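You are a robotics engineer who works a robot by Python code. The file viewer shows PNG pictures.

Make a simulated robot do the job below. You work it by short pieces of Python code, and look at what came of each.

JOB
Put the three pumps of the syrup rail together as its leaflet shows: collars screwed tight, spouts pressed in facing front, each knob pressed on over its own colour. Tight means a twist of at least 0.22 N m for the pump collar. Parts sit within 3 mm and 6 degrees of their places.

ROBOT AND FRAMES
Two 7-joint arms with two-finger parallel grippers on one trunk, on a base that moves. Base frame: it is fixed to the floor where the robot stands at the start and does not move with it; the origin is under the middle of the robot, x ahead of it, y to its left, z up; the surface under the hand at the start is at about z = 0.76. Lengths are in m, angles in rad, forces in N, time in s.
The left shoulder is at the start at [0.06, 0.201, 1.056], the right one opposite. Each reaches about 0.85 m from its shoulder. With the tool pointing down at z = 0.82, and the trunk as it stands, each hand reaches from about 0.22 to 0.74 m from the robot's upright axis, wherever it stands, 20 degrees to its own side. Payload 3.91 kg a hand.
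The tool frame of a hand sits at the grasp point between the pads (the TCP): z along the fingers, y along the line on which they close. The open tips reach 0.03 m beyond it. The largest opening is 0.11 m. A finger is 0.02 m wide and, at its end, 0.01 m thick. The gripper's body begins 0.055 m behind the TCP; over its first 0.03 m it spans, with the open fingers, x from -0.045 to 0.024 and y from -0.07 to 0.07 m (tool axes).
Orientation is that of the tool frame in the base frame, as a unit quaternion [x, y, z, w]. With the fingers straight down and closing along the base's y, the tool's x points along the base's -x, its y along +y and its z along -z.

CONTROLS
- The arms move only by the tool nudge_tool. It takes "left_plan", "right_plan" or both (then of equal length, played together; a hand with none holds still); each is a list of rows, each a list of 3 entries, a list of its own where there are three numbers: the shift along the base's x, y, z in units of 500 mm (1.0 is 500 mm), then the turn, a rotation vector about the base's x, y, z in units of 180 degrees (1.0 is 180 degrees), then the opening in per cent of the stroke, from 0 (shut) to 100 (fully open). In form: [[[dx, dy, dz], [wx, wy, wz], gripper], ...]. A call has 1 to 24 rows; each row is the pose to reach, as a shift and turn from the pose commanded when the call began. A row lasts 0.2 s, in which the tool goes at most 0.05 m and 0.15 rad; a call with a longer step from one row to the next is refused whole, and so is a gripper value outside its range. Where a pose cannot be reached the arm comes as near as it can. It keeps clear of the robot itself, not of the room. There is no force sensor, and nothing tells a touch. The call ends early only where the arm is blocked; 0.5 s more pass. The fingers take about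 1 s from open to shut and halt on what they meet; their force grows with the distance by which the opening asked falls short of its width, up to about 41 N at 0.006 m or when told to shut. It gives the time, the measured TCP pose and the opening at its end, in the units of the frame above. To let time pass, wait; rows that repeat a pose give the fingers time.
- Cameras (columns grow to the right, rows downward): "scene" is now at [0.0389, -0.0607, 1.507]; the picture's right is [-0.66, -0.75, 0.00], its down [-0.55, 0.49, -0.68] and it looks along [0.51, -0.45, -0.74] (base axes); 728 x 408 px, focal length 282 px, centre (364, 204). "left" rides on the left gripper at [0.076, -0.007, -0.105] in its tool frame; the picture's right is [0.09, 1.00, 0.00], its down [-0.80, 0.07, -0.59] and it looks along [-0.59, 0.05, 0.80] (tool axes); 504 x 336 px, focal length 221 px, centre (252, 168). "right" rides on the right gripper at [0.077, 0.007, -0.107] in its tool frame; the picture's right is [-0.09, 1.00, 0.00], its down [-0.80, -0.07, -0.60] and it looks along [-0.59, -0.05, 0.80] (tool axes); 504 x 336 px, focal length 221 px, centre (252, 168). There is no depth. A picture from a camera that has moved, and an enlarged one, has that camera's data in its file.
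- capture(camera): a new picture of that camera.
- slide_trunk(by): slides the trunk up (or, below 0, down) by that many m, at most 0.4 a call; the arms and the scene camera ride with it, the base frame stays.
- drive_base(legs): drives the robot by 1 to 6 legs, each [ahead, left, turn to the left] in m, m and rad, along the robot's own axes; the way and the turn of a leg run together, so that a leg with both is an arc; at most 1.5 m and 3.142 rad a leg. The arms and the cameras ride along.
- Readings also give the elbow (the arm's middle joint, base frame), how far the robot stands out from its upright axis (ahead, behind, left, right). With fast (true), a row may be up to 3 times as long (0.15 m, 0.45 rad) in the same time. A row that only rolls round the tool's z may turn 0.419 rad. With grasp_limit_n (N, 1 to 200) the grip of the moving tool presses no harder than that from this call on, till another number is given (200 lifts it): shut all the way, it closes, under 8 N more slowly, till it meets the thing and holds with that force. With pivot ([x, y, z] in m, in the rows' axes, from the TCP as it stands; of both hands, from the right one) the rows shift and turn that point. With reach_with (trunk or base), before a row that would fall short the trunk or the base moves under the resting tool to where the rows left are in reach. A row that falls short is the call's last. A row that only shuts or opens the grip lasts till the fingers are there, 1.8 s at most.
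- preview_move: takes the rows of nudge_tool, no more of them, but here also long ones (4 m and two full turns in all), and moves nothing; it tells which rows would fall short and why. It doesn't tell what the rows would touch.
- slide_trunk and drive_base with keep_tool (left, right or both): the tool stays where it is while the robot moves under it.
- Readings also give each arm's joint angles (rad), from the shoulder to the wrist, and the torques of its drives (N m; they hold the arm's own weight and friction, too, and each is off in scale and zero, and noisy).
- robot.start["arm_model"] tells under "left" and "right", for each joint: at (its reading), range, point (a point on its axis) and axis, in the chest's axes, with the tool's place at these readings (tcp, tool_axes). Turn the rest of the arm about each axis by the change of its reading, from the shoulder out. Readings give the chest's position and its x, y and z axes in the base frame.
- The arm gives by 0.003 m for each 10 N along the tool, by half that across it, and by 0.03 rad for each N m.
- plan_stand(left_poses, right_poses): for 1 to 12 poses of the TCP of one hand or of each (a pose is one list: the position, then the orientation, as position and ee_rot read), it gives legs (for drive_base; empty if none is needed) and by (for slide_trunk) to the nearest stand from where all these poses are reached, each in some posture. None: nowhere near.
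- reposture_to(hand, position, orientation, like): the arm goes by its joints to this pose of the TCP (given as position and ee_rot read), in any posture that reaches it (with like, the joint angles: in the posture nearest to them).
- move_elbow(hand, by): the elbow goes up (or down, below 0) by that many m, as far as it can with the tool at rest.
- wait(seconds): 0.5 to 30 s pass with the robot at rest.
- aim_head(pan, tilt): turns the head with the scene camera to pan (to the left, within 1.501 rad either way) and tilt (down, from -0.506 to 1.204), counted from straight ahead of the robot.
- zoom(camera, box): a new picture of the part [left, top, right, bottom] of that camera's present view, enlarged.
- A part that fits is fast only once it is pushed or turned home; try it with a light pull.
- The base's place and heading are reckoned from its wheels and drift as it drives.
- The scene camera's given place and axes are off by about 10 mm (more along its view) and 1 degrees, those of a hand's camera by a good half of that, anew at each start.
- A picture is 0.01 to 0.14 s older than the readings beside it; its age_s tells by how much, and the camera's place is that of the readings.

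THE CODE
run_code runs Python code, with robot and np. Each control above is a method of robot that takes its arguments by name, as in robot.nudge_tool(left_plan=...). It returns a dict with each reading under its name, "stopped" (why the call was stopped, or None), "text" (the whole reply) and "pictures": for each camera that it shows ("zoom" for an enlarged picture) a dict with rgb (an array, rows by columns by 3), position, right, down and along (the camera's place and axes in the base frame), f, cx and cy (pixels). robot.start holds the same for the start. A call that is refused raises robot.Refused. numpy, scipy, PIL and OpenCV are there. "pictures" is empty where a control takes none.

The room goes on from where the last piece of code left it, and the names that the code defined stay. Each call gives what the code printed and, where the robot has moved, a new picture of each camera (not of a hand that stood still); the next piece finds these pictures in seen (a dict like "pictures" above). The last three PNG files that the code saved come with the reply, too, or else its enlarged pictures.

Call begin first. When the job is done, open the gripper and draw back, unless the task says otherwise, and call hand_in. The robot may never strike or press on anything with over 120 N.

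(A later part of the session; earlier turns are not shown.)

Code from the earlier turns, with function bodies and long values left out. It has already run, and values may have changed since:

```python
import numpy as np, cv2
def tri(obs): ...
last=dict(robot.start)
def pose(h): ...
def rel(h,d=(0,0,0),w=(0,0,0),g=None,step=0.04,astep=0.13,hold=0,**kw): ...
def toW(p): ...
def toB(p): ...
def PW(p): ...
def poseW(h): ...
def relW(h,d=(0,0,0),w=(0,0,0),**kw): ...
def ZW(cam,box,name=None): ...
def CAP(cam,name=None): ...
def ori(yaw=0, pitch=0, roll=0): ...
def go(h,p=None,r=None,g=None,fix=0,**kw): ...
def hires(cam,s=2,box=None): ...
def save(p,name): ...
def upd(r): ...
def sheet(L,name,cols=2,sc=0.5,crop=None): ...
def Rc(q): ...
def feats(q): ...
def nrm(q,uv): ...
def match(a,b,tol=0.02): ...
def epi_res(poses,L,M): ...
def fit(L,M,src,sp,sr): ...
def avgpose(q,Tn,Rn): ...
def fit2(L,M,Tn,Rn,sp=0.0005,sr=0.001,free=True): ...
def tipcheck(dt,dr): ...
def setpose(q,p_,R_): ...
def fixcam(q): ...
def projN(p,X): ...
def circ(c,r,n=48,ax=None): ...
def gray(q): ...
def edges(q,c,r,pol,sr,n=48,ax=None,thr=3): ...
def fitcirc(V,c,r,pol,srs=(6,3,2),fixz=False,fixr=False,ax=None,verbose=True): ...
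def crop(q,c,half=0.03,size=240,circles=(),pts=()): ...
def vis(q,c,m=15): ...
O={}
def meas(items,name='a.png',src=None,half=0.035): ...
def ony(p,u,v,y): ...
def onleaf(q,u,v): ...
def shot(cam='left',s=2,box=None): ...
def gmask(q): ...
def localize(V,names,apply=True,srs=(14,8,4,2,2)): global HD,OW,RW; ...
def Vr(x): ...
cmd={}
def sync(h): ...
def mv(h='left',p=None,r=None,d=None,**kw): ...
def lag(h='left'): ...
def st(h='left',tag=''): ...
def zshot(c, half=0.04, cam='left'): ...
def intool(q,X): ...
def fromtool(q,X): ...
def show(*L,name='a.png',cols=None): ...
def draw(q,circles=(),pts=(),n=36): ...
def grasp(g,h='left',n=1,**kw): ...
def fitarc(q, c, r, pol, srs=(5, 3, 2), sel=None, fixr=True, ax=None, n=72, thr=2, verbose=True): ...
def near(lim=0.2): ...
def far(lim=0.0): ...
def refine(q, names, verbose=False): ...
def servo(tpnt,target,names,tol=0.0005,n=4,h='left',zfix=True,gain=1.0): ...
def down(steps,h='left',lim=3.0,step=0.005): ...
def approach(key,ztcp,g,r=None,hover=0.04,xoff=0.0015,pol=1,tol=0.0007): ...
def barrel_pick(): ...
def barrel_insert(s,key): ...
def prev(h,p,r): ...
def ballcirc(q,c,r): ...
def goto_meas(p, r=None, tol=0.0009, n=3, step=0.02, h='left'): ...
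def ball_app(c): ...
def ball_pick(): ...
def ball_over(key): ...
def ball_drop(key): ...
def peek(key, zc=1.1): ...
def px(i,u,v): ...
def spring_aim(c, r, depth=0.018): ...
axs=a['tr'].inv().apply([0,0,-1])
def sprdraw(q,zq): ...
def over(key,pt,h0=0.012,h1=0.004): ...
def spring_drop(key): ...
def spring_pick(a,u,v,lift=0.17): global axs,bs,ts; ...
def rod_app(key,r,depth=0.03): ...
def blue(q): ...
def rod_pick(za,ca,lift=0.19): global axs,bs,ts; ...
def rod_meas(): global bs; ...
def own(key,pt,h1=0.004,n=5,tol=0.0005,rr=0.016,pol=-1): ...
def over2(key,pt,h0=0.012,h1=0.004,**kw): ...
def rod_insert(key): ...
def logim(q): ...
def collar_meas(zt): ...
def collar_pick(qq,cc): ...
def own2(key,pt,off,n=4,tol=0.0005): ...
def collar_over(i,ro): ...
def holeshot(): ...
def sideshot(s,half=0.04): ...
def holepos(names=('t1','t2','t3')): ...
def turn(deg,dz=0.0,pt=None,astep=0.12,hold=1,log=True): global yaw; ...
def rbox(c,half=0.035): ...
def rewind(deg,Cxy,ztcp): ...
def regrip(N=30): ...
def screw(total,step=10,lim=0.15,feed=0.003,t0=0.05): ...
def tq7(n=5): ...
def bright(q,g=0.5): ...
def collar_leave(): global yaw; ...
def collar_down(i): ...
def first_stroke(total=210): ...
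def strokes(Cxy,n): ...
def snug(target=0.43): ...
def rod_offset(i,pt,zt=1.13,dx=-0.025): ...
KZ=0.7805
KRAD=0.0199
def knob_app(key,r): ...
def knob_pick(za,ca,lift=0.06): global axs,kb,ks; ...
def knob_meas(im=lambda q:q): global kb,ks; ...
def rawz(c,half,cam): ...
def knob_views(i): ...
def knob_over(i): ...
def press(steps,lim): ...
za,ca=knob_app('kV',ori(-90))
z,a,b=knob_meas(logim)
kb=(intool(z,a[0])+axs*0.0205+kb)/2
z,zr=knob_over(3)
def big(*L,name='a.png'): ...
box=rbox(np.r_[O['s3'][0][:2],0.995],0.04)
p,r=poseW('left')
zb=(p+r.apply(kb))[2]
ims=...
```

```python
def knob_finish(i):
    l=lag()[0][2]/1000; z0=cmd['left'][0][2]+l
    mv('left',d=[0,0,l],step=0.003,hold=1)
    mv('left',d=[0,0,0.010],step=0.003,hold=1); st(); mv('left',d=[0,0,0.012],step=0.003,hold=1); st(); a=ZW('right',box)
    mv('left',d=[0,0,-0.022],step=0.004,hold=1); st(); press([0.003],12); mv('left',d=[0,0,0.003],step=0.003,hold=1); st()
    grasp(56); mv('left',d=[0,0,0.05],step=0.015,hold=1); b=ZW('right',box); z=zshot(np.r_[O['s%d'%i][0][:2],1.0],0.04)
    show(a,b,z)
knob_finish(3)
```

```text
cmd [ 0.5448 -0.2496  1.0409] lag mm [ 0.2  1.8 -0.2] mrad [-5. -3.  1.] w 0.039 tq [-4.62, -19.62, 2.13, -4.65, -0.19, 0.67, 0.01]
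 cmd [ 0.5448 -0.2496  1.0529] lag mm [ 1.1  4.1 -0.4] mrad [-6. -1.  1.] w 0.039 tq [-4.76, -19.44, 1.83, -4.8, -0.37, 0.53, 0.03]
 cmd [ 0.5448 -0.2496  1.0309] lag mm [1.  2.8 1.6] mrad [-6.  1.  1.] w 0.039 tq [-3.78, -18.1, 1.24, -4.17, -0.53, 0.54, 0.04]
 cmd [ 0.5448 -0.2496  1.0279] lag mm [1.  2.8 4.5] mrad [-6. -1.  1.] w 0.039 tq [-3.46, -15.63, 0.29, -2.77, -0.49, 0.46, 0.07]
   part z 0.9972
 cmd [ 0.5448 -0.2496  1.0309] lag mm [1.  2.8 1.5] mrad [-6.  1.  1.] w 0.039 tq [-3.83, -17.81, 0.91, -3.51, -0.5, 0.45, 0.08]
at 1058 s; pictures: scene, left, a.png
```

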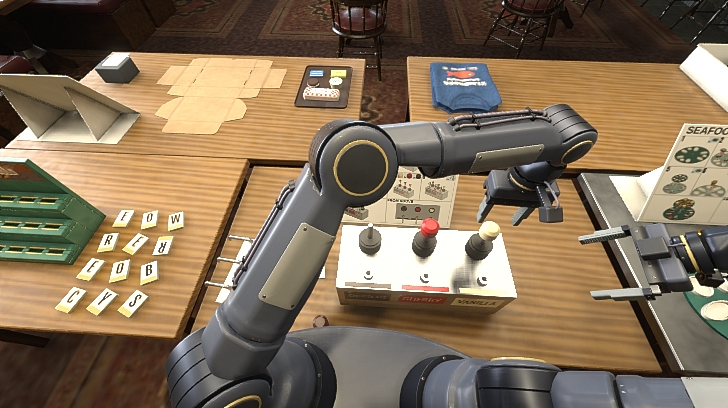

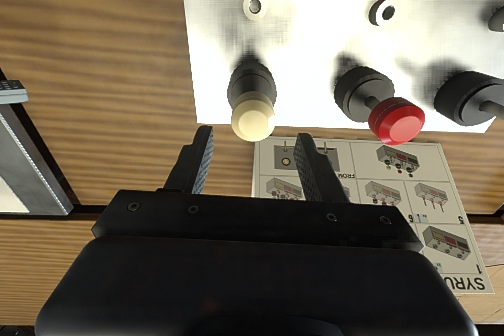

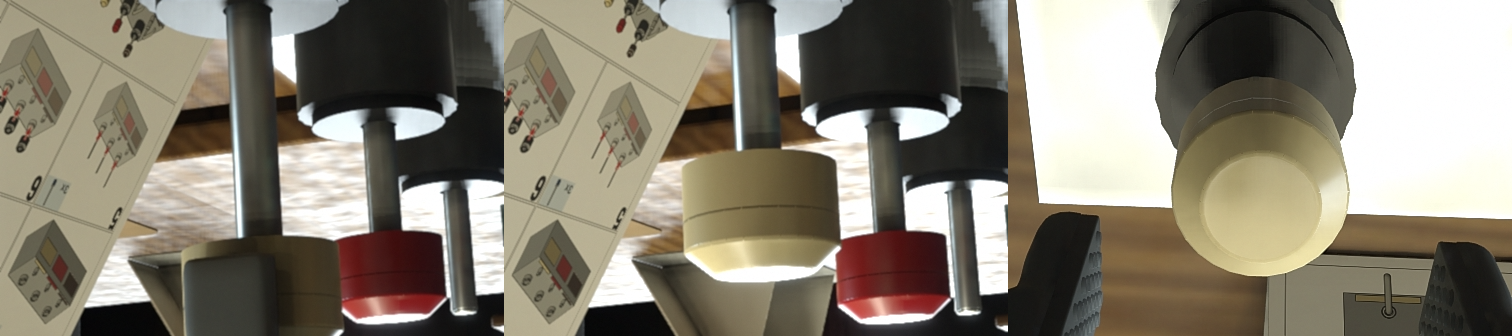

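```python
mv('left',d=[0,0,0.02]); mv('left',[0.60,0.15,1.10],ori(0))
upd(robot.drive_base(legs=[[-0.12,0,0]])); sync('left'); sync('right')
print(toW(last['chest position']))
V=[]
for p_,r_ in (([0.47,0.08,1.10],ori(0)),([0.47,-0.12,1.10],ori(0))):
    mv('left',p_,r_,hold=1); V.append(shot())
localize(V,['t1','t2','t3'],srs=(12,8,4,2,2)); sync('left'); sync('right')
```

```text
[ 0.0367 -0.0021  1.119 ]
loc shift mm [-0.3439  0.5406 -0.1728] rot 0.0006 med 0.27 5
at 1065 s; pictures: scene, right, left, loc.png
```

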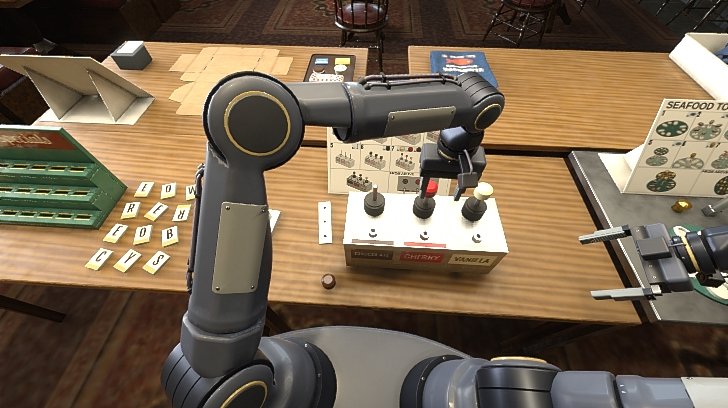

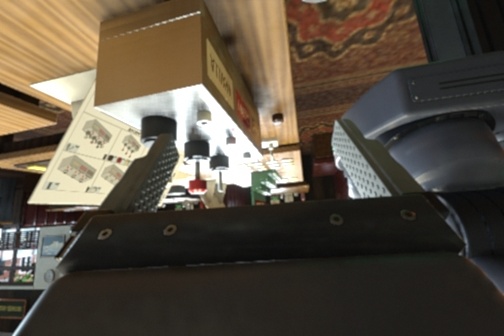

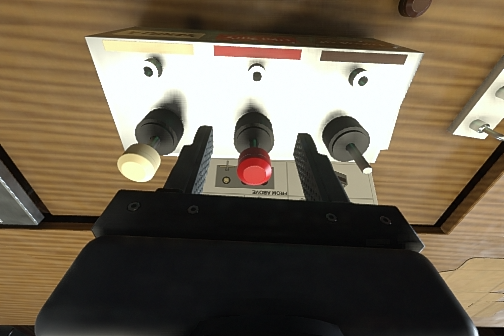

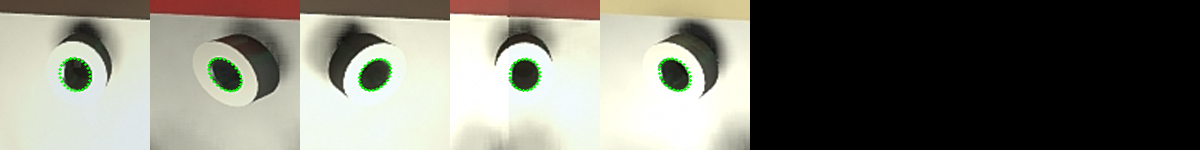

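```python
mv('right',[0.41,-0.44,1.045],ori(78,42))
mv('left',[0.42,0.14,1.08],ori(-20)); mv('left',[0.357,0.137,0.96],ori(-45))
O['kC']=(np.array([0.3595,0.1352,KZ]),KRAD)
prev('left',[0.3595,0.1352,0.795],ori(-45))
za,ca=knob_app('kC',ori(-45))
save(ZW('scene',[270,200,410,310]),'b.png')
```

```text
[0.3595, 0.1352, 0.795] every row is in reach
 goto err [-0.4  0.5 -0.8]
c [0.3589 0.1354 0.7805] d 39.8 mm med 0.43 n [43]
 goto err [-0.3 -0.4  0.4]
 cmd [0.3598 0.1364 0.7959] lag mm [ 0.8 -1.4 -0.5] mrad [-6.  1. -7.] w 0.0622 tq [-4.91, -12.29, 1.56, 0.89, -0.17, 0.06, 0.08]
c [0.3593 0.1355 0.7805] d 39.8 mm med 0.32 n [38]
[ 0.0009 -0.0007  0.0146]
at 1075 s; pictures: scene, right, left, a.png, b.png
```

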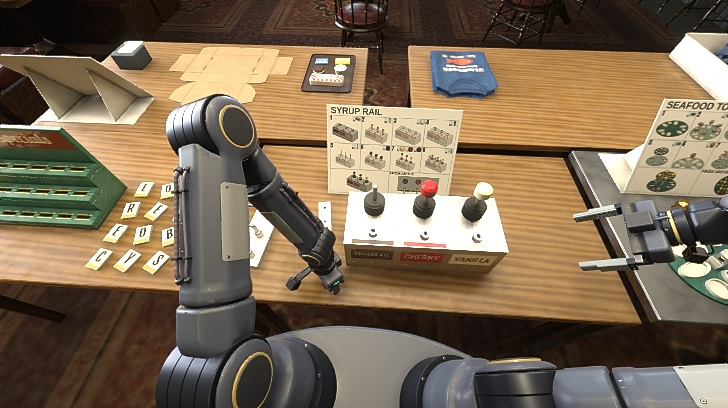

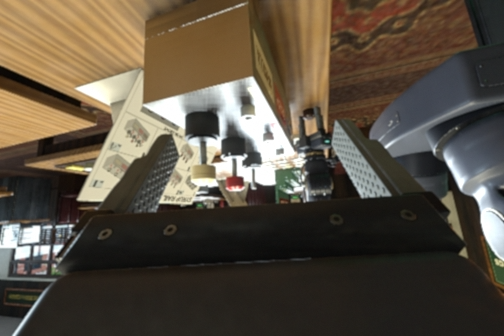

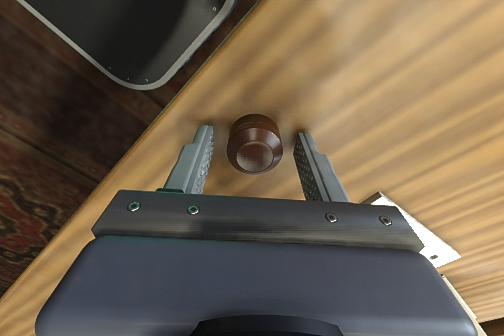

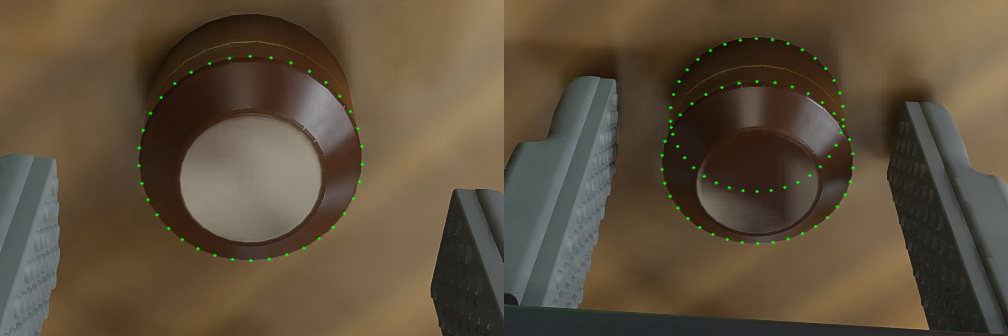

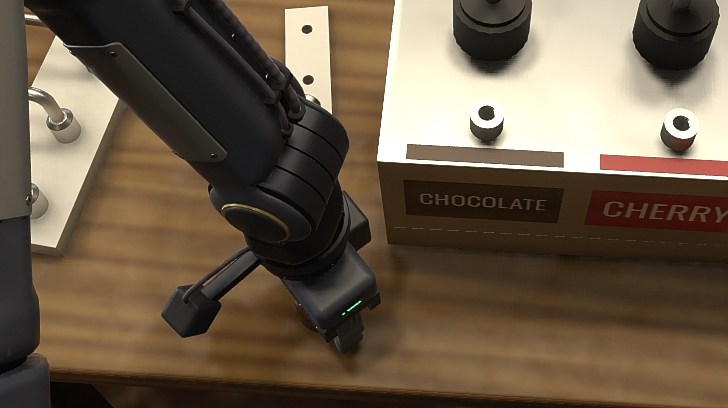

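```python
knob_pick(za,ca,lift=0.16)
mv('left',[0.42,0.16,1.09],ori(0),hold=1)
z,a,b=knob_meas(logim); save(draw(z,[a,b]),'b.png')
z,zr=knob_over(1); big(z,zr)
```

```text
cmd [0.3598 0.1364 0.7959] lag mm [-0.6 -1.3  0.1] mrad [-0. -2. -5.] w 0.0387 tq [-4.9, -12.11, 1.23, 1.09, -0.05, -0.07, 0.03]
  arc c [0.4198 0.1559 1.0779] d 39.4 med 0.30 n 62
  arc c [0.4197 0.1558 1.0574] d 39.8 med 0.29 n 29
ks [ 0.0009 -0.0006  0.0146] [ 0.0011 -0.0006  0.0146] kb [ 0.0009 -0.0005  0.0351] [ 0.0012 -0.0007  0.0351]
 goto err [-0.   0.9 -0.8]
 goto err [ 0.   0.  -0.5]
 cmd [0.5337 0.0239 1.0471] lag mm [-0.6 -1.1  1.4] mrad [ -3.  -7. -10.] w 0.0387 tq [-6.1, -14.83, 2.61, -4.73, -0.13, -0.03, 0.08]
knob bottom [0.533  0.0217 1.0135] rod [0.5327 0.0218 1.008 ]
at 1088 s; pictures: scene, left, b.png, a.png
```

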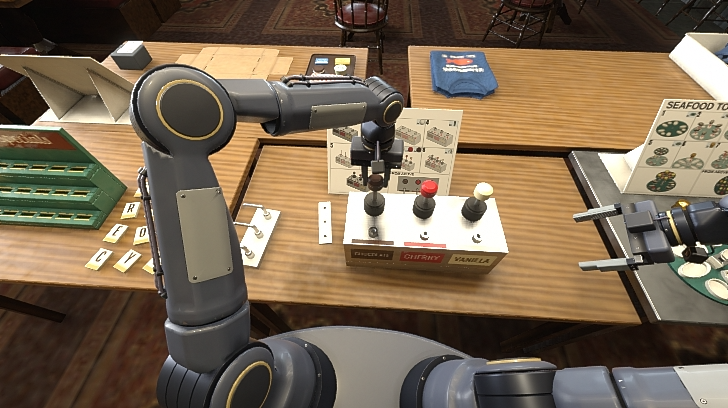

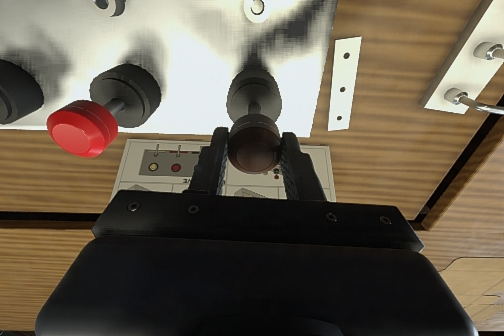

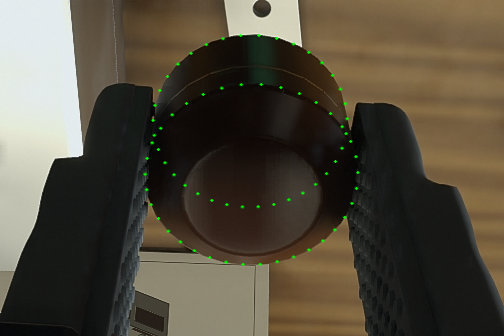

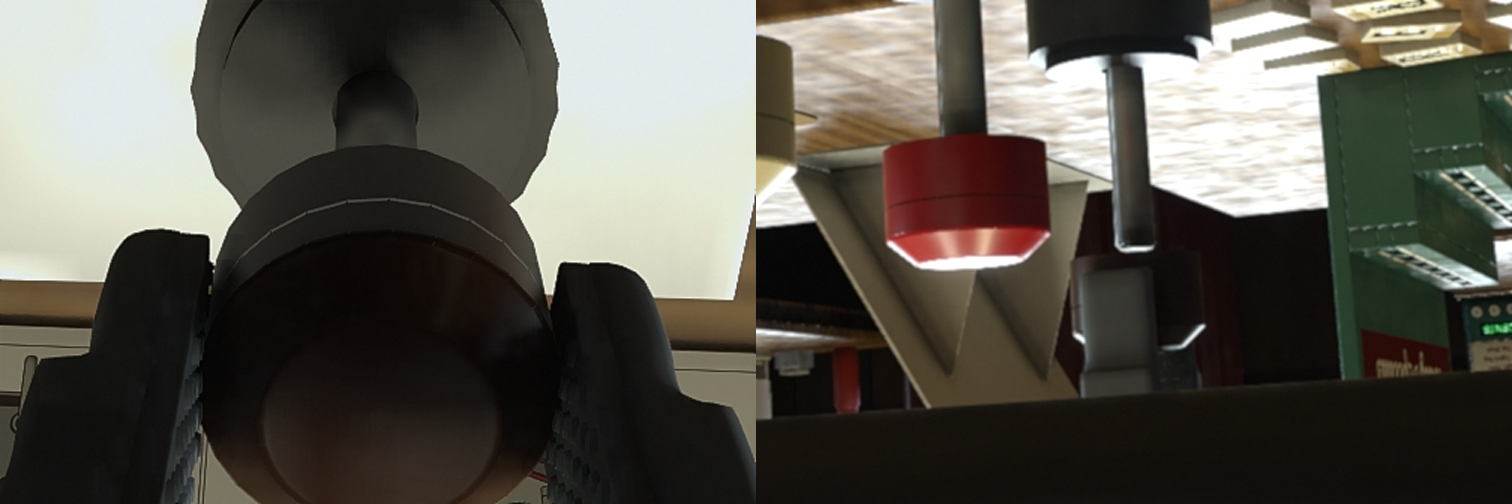

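```python
box=rbox(np.r_[O['s1'][0][:2],0.995],0.04)
ims=press([0.004,0.003,0.003,0.003,0.003],4.0)
p,r=poseW('left'); zb=(p+r.apply(kb))[2]
if zb<0.9995: ims+=press([0.003,0.003,0.003,0.002,0.002],8.6)
show(*ims[-3:])
```

```text
cmd [0.5337 0.0239 1.0431] lag mm [-1.3 -1.8  0.3] mrad [ -3.  -7. -10.] w 0.0387 tq [-5.92, -14.94, 2.94, -4.2, -0.13, -0.11, 0.09]
   part z 1.0083
 cmd [0.5337 0.0239 1.0401] lag mm [-0.  -2.2  0.6] mrad [ -3.  -7. -10.] w 0.0387 tq [-5.72, -15.11, 2.88, -4.19, -0.13, -0.08, 0.07]
   part z 1.0056
 cmd [0.5337 0.0239 1.0371] lag mm [-0.9 -2.   1.2] mrad [ -3.  -7. -10.] w 0.0387 tq [-5.79, -15.46, 2.92, -4.3, -0.1, -0.03, 0.05]
   part z 1.0032
 cmd [0.5337 0.0239 1.0341] lag mm [-0.7 -1.6  1.1] mrad [-3. -5. -8.] w 0.0387 tq [-5.76, -15.51, 2.98, -4.26, -0.1, -0.04, 0.03]
   part z 1.0001
 cmd [0.5337 0.0239 1.0311] lag mm [-1.5 -1.2  0.2] mrad [-1. -4. -8.] w 0.0387 tq [-6.16, -14.43, 2.78, -4.57, -0.07, -0.07, 0.01]
   part z 0.9962
 cmd [0.5337 0.0239 1.0281] lag mm [-1.8 -1.3  3.1] mrad [ 5. -5. -8.] w 0.0387 tq [-5.41, -12.02, 1.94, -3.41, -0.06, -0.32, 0.04]
   part z 0.9961
 cmd [0.5337 0.0239 1.0251] lag mm [-1.8 -1.6  6. ] mrad [ 3. -5. -8.] w 0.0387 tq [-4.5, -9.11, 1.08, -1.91, 0.0, -0.53, 0.05]
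   part z 0.9960
 cmd [0.5337 0.0239 1.0221] lag mm [-1.4 -2.9  8.8] mrad [ 5. -5. -8.] w 0.0387 tq [-3.53, -6.58, 0.34, -0.37, 0.12, -0.82, 0.03]
   part z 0.9958
at 1093 s; pictures: scene, left, a.png
```

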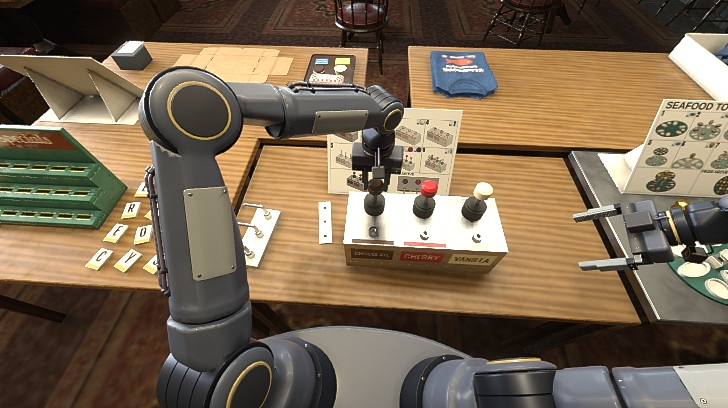

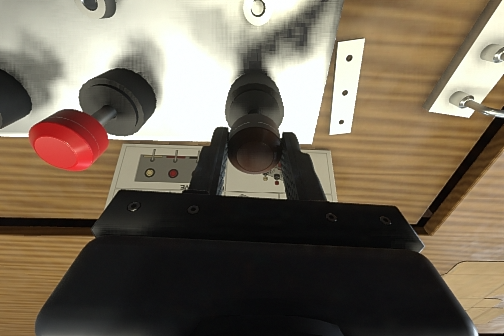

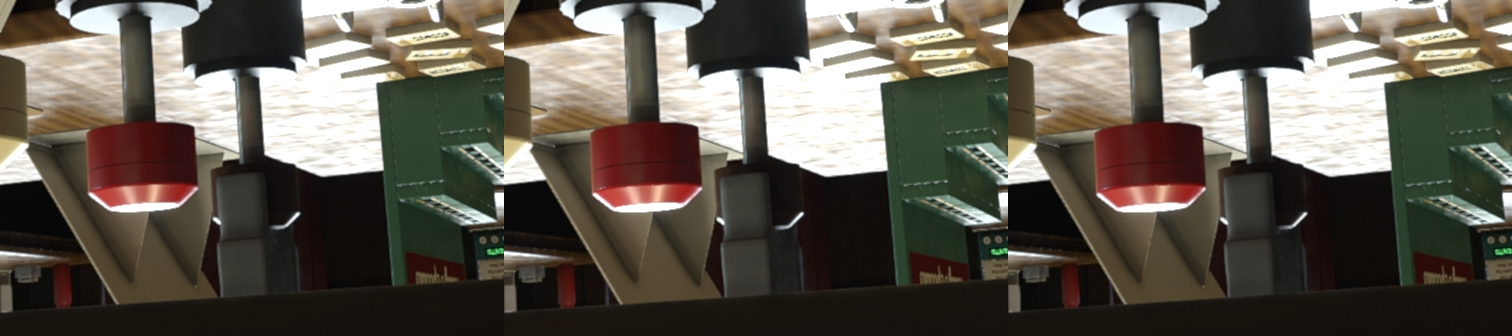

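```python
knob_finish(1)
mv('left',d=[0,0,0.02]); mv('left',[0.47,0.22,1.08],ori(0))
# trim the commanded attitude so that it matches the measured one
def trim(n=1):
    q=CAP('left'); q['cam']='left'; q['tp'],q['tr']=poseW('left'); q=fixcam(q)
    w=(cmd['left'][1]*q['tr'].inv()).as_rotvec(); relW('left',(0,0,0),w*0.8,hold=1); print('trim',np.round(w*1000),np.round(lag()[1]))
trim()
SV=[]
for p_,r_ in (([0.50,0.40,0.94],ori(0,0)),([0.43,0.40,0.91],ori(0,25)),([0.48,0.38,0.92],ori(85,10)),([0.48,0.37,0.92],ori(-95,0))):
    mv('left',p_,r_,hold=1); SV.append(shot('left',3,[84,0,420,224]))
sheet(SV,'b.png',2,0.75)
```

```text
cmd [0.5337 0.0239 1.0409] lag mm [-0.7 -2.   1.7] mrad [-1. -4. -8.] w 0.0387 tq [-6.22, -15.57, 3.19, -4.86, -0.05, -0.06, 0.02]
 cmd [0.5337 0.0239 1.0529] lag mm [-0.5 -1.3  1.5] mrad [-1. -2. -7.] w 0.0387 tq [-5.54, -15.02, 3.01, -5.03, -0.21, -0.09, 0.03]
 cmd [0.5337 0.0239 1.0309] lag mm [-0.7 -0.9  1. ] mrad [ 1. -4. -8.] w 0.0387 tq [-5.9, -15.34, 3.04, -4.66, -0.13, -0.14, 0.04]
 cmd [0.5337 0.0239 1.0279] lag mm [-0.9 -1.1  3.7] mrad [-1. -6. -8.] w 0.0387 tq [-5.23, -12.21, 2.05, -3.42, -0.08, -0.27, 0.03]
   part z 0.9965
 cmd [0.5337 0.0239 1.0309] lag mm [-0.7 -1.1  0.7] mrad [  1.  -6. -10.] w 0.0387 tq [-5.79, -15.56, 3.08, -4.15, -0.03, -0.18, 0.05]
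trim [1. 5. 9.] [ 1. -4.  1.]
!! left hand out of reach, approached as far as the arm can: row 11 (row 11: joint 7 at its end (1 is at the shoulder); short by 0.001 m and 0.052 rad)
SHORT [-0.0025 -0.0013 -0.0015]
Traceback (most recent call last):
  File "code129", line 11, in <module>
    mv('left',p_,r_,hold=1); SV.append(shot('left',3,[84,0,420,224]))
    ~~^^^^^^^^^^^^^^^^^^^^^
  File "code29", line 11, in mv
    if res['stopped'] or 'out of reach' in res['text']: sync(h); print('SHORT',cmd[h][0]-p); raise RuntimeError('move fell short')
                                                                                             ^^^^^^^^^^^^^^^^^^^^^^^^^^^^^^^^^^^^^
RuntimeError: move fell short
at 1116 s; pictures: scene, left, a.png
```

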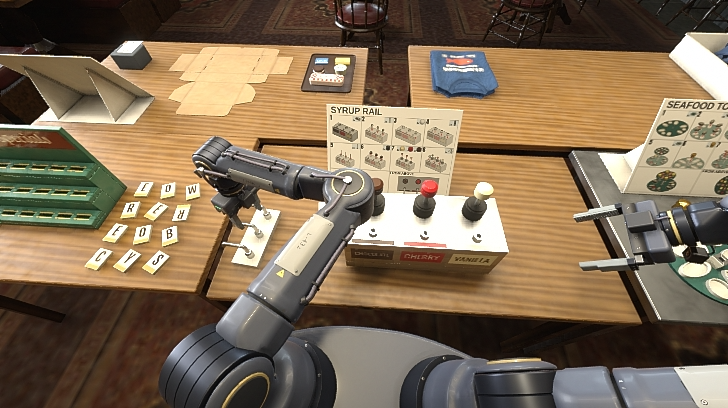

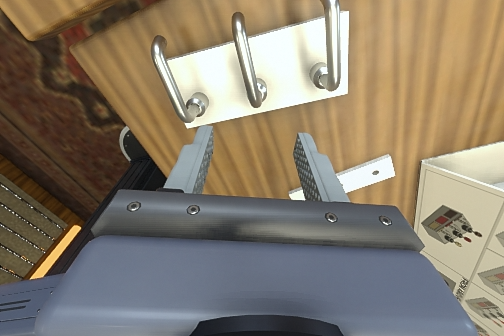

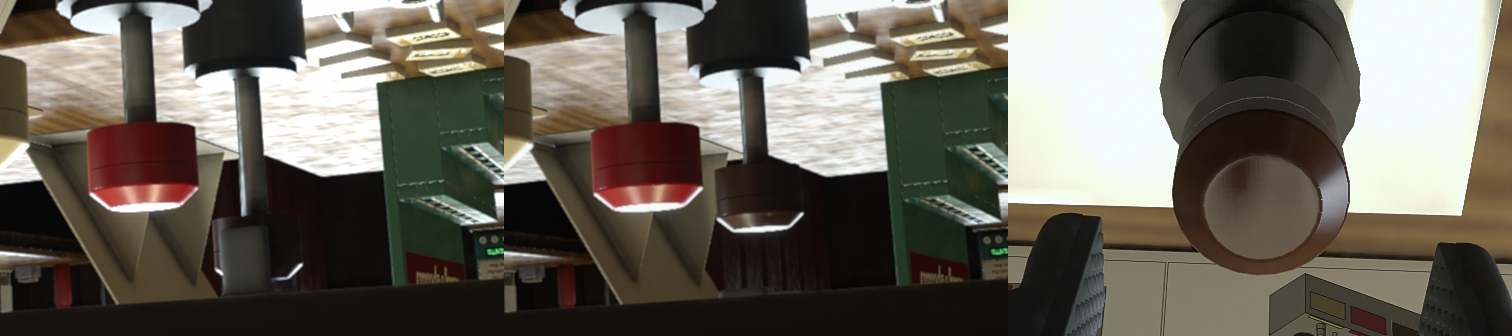

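```python
print(toW(last['left_elbow']),last['left_joint angles'])
SV.append(shot('left',3,[84,0,420,224]))
mv('left',d=[0,0,0.04])
mv('left',r=ori(170)); mv('left',r=ori(85)); mv('left',r=ori(0)); print(toW(last['left_elbow']),last['left_joint angles'])
mv('left',[0.48,0.37,0.92],ori(-95),hold=1); trim(); SV.append(shot('left',3,[84,0,420,224]))
sheet(SV,'a.png',2,0.75)
```

```text
[0.401  0.0664 1.1284] [-0.398, 1.686, -1.89, 1.719, 1.524, 1.567, 3.005]
[0.3872 0.0767 1.2298] [-0.489, 1.396, -1.737, 1.73, 1.264, 1.363, -1.271]
trim [ 0.  3. -4.] [ 1. -3.  4.]
at 1129 s; pictures: scene, left, a.png
```

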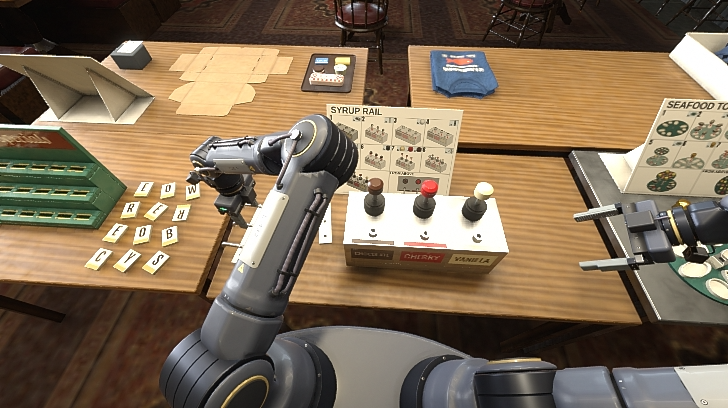

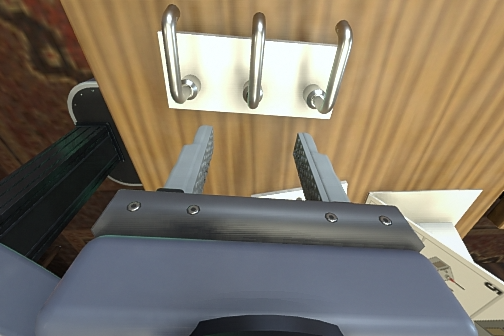

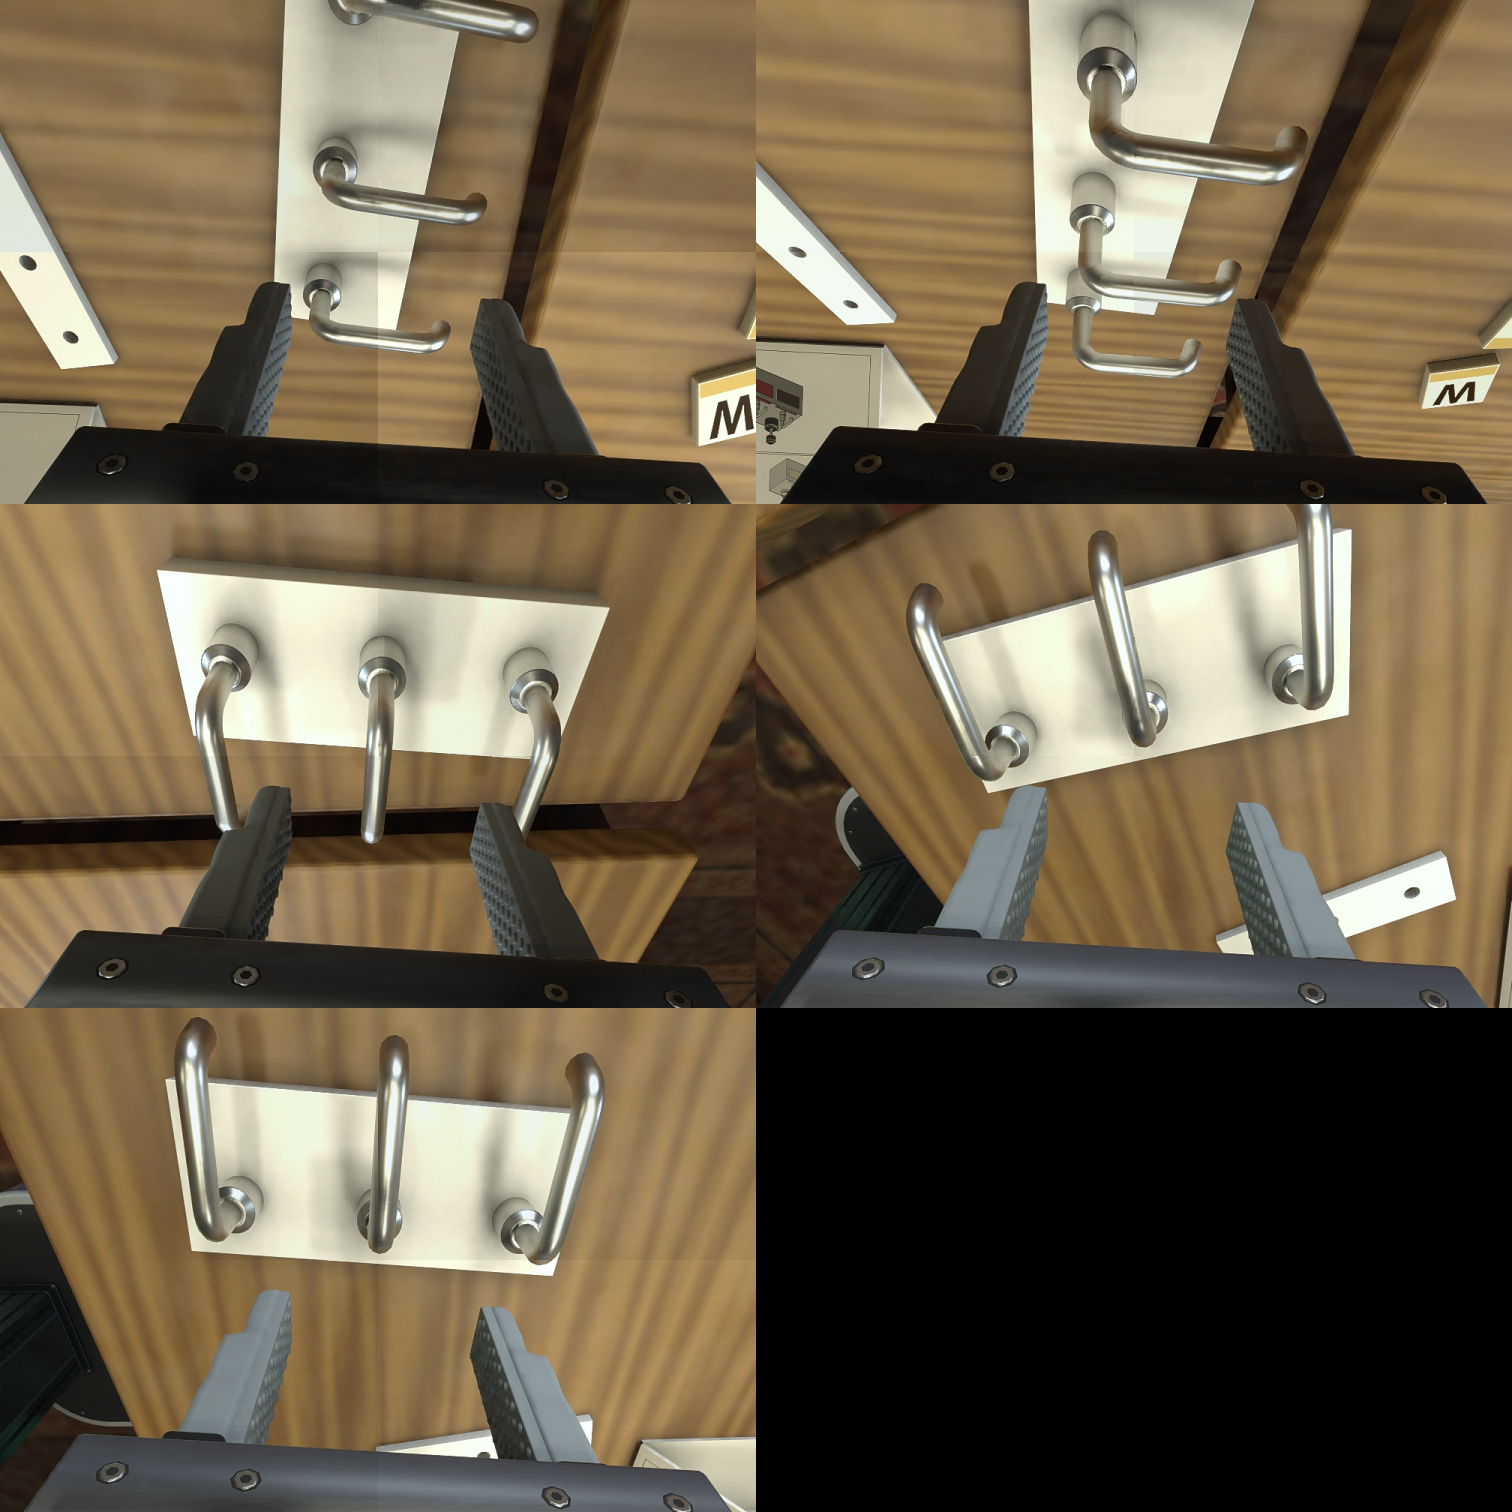

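```python
mv('left',d=[0,0,0.04]); mv('left',r=ori(-30))
r=upd(robot.move_elbow(hand='left',by=0.25)); print(toW(last['left_elbow']),last['left_joint angles'],lag())
HB={}
for k,c in (('n',(0.4096,0.379,0.799)),('m',(0.4784,0.3736,0.799)),('f',(0.5479,0.3691,0.799))):
    c=np.array(c); VV=[q for q in SV if vis(q,c,30)]
    HB[k]=fitcirc(VV,c,0.011,0,(8,5,3,2))
def spout_model(c,ang):
    d=np.array([np.cos(ang),np.sin(ang),0]); up=np.array([0,0,1.])
    return c,d
sheet([crop(q,HB[k][0],0.03,250,[HB[k]]) for k in 'nmf' for q in SV],'a.png',5,1)
```

```text
!! left hand out of reach, approached as far as the arm can: row 1
[0.3017 0.2255 1.382 ] [-0.3, 0.714, -0.939, 1.724, 0.339, 0.799, -1.203] (array([-1.435 , -0.0777,  2.    ]), array([ 5.9971, -0.2069, -2.7597]))
c [0.4106 0.381  0.7997] d 21.7 mm med 0.46 n [12, 39, 18, 35]
c [0.48   0.375  0.7999] d 21.4 mm med 0.43 n [36, 28, 22, 19, 29]
c [0.55   0.3699 0.7998] d 21.8 mm med 0.67 n [37, 29, 37, 22, 35]
at 1133 s; pictures: scene, left, a.png
```

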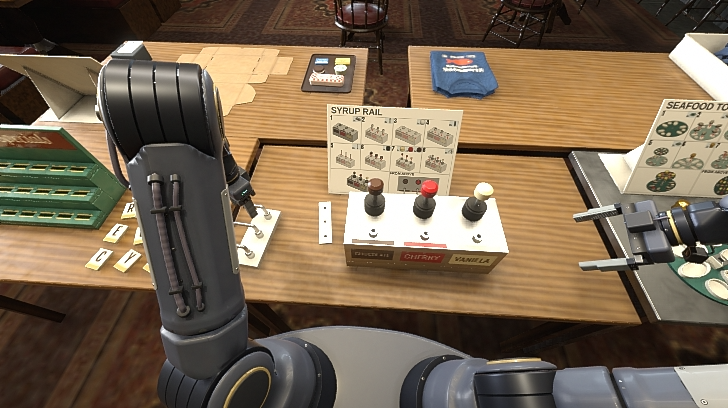

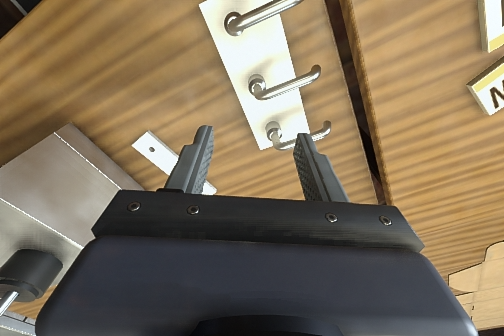

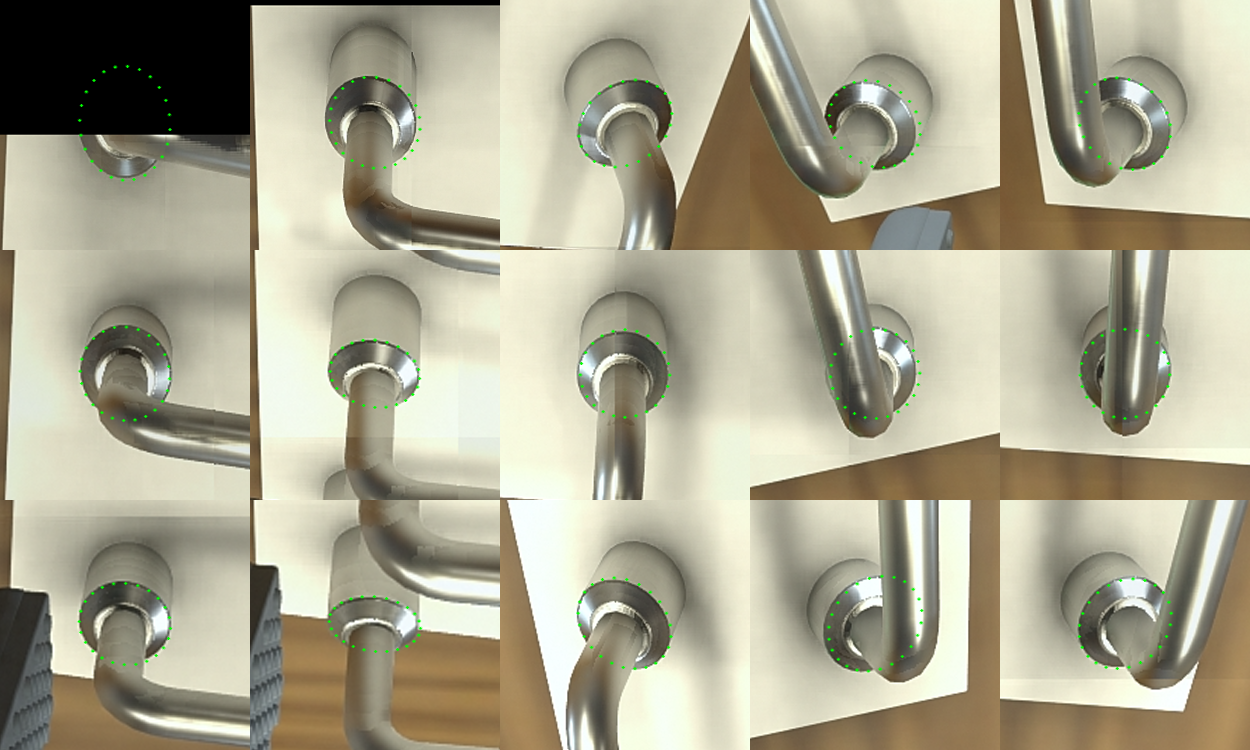

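```python
mv('right',[0.46,-0.45,0.99],ori(90,42))
RSP=ori(-94.1)
def tube(q,c,d,zt=0.837):
    # model centre line of a spout whose hub shoulder is at c, tube along d
    h=zt-0.7998; up=np.array([0,0,1.])
    return [c+up*t for t in np.linspace(0,h-0.012,4)]+[c+up*h+d*t for t in np.linspace(0.012,0.055,7)]
def spout_app(k):
    c=HB[k][0].copy(); c[2]=0.7998; d=RSP.apply([1,0,0])
    p=np.r_[c[:2],0.8365]-RSP.apply([-0.002,-0.0006,0])
    mv('left',[p[0],p[1],max(0.92,cmd['left'][0][2])],RSP,g=28); goto_meas(p+[0,0,0.05],step=0.03); trim()
    a=zshot(c+d*0.02+[0,0,.03],0.045)
    goto_meas(p,step=0.012); st()
    z=zshot(c+d*0.02+[0,0,.03],0.045)
    big(draw(a,[(c,.0108)],tube(a,c,d)),draw(z,[(c,.0108)],tube(z,c,d))); return z,c
za,ca=spout_app('n'); print(intool(za,ca))
```

```text
goto err [-0.6  0.2 -1. ]
trim [ 0. -3. -2.] [1. 4. 3.]
 goto err [-0.9 -0.2 -0.3]
 cmd [0.4118 0.3829 0.8349] lag mm [0.7 0.7 2.1] mrad [ 2. -4.  3.] w 0.0306 tq [-5.14, -12.85, -1.18, -1.88, -0.11, 0.04, 0.08]
[-0.0023 -0.0017  0.037 ]
at 1141 s; pictures: scene, right, left, a.png
```

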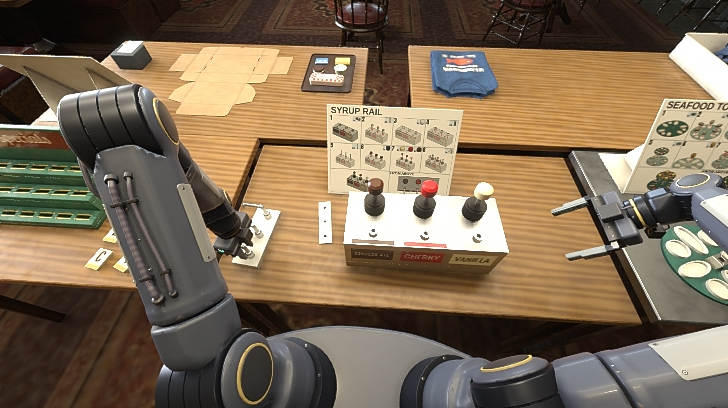

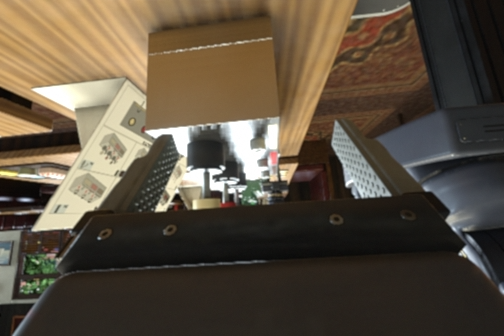

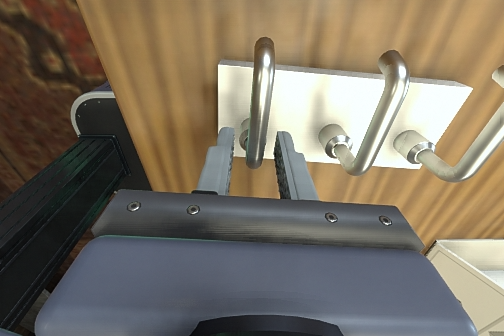

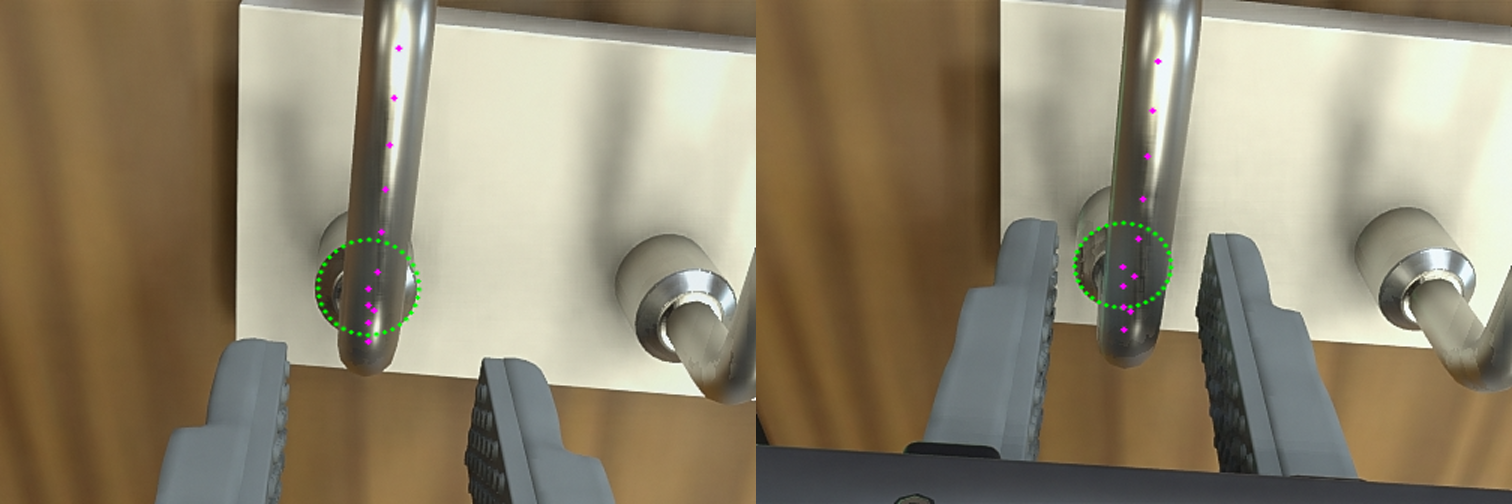

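```python
def spout_pick(za,ca,dy):
    global hs,axs
    e=intool(za,ca)
    mv('left',d=cmd['left'][1].apply([0,dy,0]),hold=1)
    grasp(14); grasp(0,grasp_limit_n=6); grasp(0,grasp_limit_n=40); st()
    hs=e.copy(); hs[1]=-0.0006; axs=za['tr'].inv().apply([0,0,-1])
    mv('left',d=[0,0,0.008],step=0.003,hold=1); st(); a=CAP('left')
    mv('left',d=[0,0,0.025],step=0.005,hold=1); st()
    mv('left',d=[0,0,0.05],hold=1)
    p,r=poseW('left'); z=zshot(p+r.apply(hs+[0.025,0,-0.03]),0.05); c=fromtool(z,hs)
    return a,draw(z,[(c,.0108)],tube(z,c,z['tr'].apply([1,0,0])))
show(*spout_pick(za,ca,-0.0007))
```

```text
cmd [0.4111 0.383  0.8349] lag mm [0.9 0.6 2.2] mrad [ 3. -7.  3.] w 0.0103 tq [-5.21, -13.48, -1.36, -2.09, -0.15, -0.04, 0.07]
 cmd [0.4111 0.383  0.8429] lag mm [-0.4  1.1  1.7] mrad [ 4. -5.  3.] w 0.0103 tq [-5.18, -13.02, -1.23, -2.54, -0.18, -0.15, 0.06]
 cmd [0.4111 0.383  0.8679] lag mm [1.5 0.4 1.2] mrad [ 3. -7.  3.] w 0.0103 tq [-5.06, -12.12, -1.25, -2.16, -0.18, 0.0, 0.1]
at 1147 s; pictures: scene, left, a.png
```

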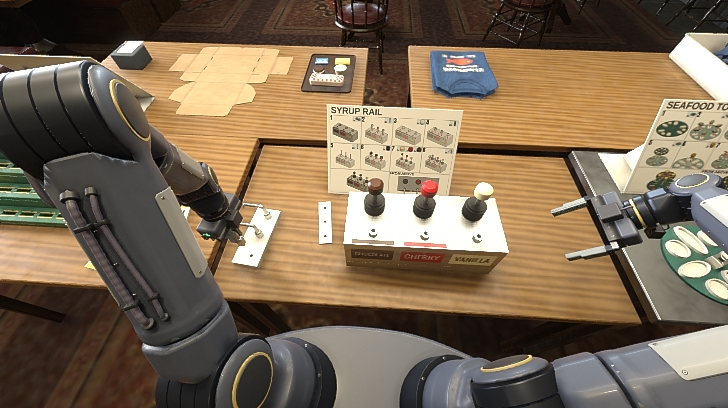

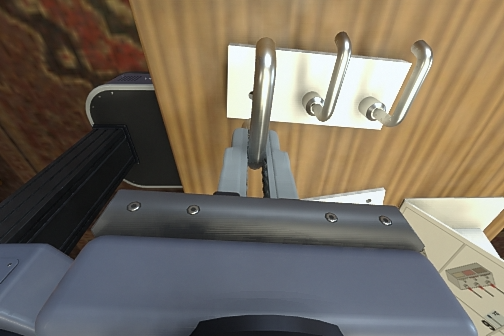

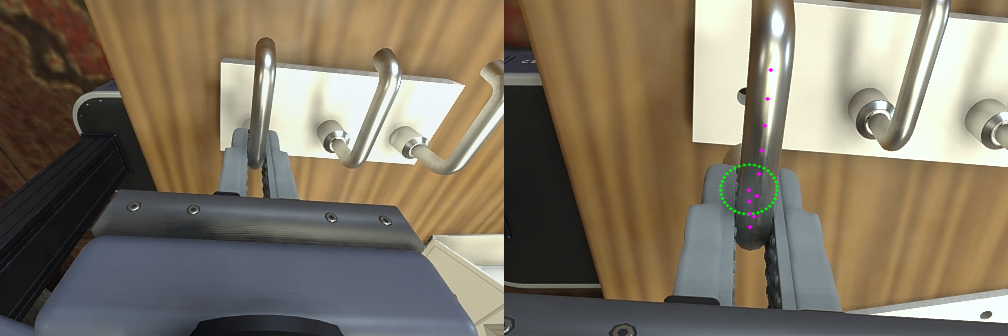

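```python
RF=ori(2.55)
def spout_over(i,zt=1.02):
    t=O['t%d'%i][0]; p=np.r_[t[:2],zt]-RF.apply([hs[0],hs[1],0])
    mv('left',d=[0,0,1.04-cmd['left'][0][2]]); mv('left',[0.44,0.20,1.09],RF); mv('left',[p[0]-0.01,p[1],1.09])
    goto_meas(p,step=0.02); trim(); goto_meas(p); st()
def spout_views(i):
    t=O['t%d'%i][0]
    z=zshot(t+[0,0,.012],0.028); zr=zshot(t+[0,0,.018],0.022,'right'); print('hub',fromtool(z,hs),'socket',t)
    return z,zr
spout_over(1); z,zr=spout_views(1); big(draw(z,[O['t1'],(O['t1'][0],.012)]),zr)
```

```text
goto err [-0.8 -0.   0.5]
trim [-4. -1.  1.] [ 4.  1. -1.]
 goto err [-0.5  0.3 -0.2]
 cmd [0.4471 0.0176 1.0185] lag mm [1.1 0.8 1.8] mrad [ 4.  1. -1.] w 0.0103 tq [-4.07, -11.43, -2.44, -4.42, -0.13, 0.02, 0.05]
hub [0.4514 0.0179 0.9832] socket [0.4509 0.0181 0.9259]
at 1156 s; pictures: scene, left, a.png
```

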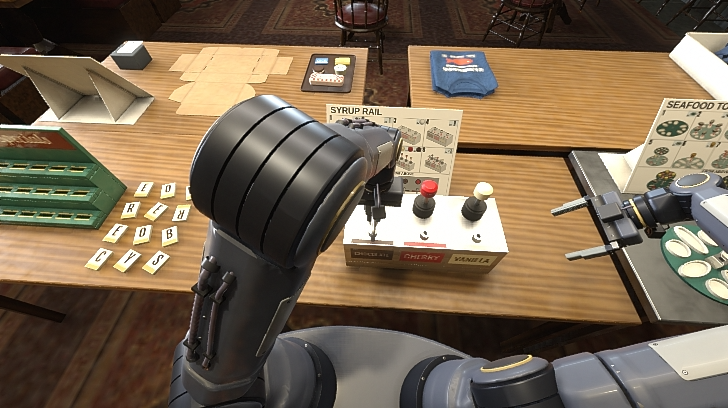

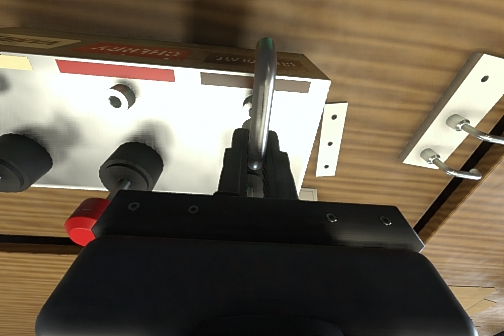

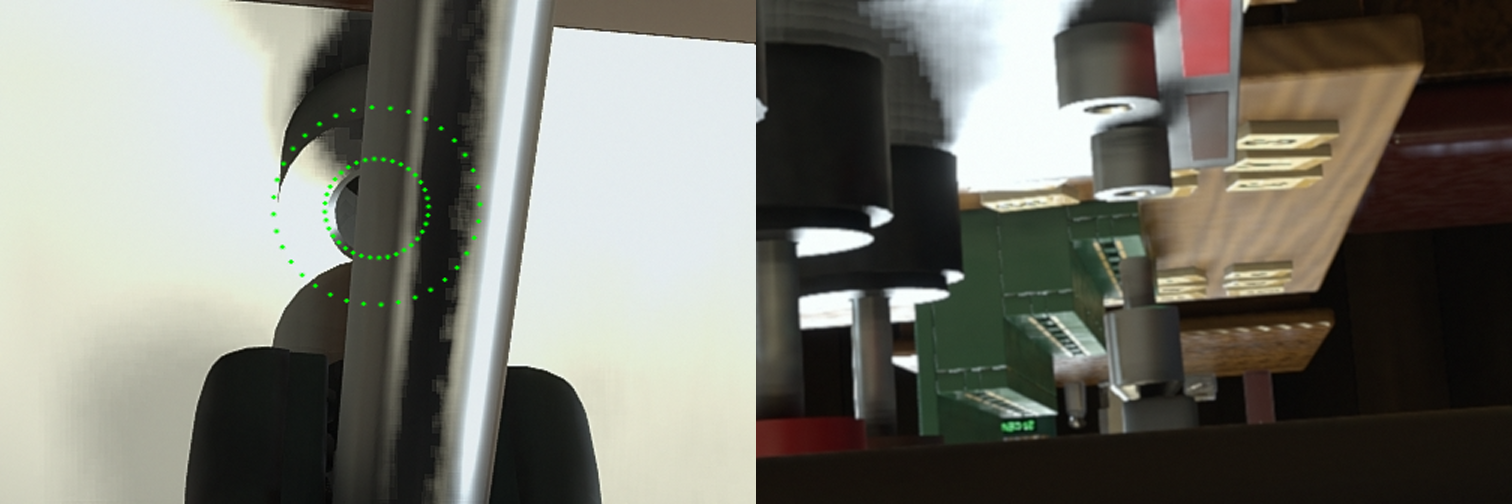

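```python
pg=hs+axs*0.0355; kb=pg
def left_side(P_,c,q):
    d=P_-c; d/=np.linalg.norm(d,axis=1)[:,None]; return d@q['right']<-0.45
def spout_check(i):
    t=O['t%d'%i][0]; z,zr=spout_views(i)
    print('peg',fromtool(z,pg),'peg-socket mm',np.round((fromtool(z,pg)-t)*1000,1),'yaw',np.degrees(np.arctan2(*(-z['tr'].apply([1,0,0]))[[1,0]])))
    big(draw(z,[(t,.006),(t,.012),(fromtool(z,hs+axs*0.0198),.0108)],n=24),zr); return z,zr
mv('left',d=[-0.0003,0.0005,-0.017],step=0.006,hold=1); st(); z,zr=spout_check(1)
```

```text
cmd [0.4468 0.0181 1.0015] lag mm [ 1.1 -0.   2.8] mrad [ 3.  3. -1.] w 0.0103 tq [-4.59, -12.07, -2.54, -4.4, -0.15, 0.06, 0.06]
hub [0.4511 0.0177 0.9672] socket [0.4509 0.0181 0.9259]
peg [0.4511 0.0177 0.9317] peg-socket mm [ 0.2 -0.4  5.8] yaw 2.546527673347729
at 1157 s; pictures: scene, left, a.png
```

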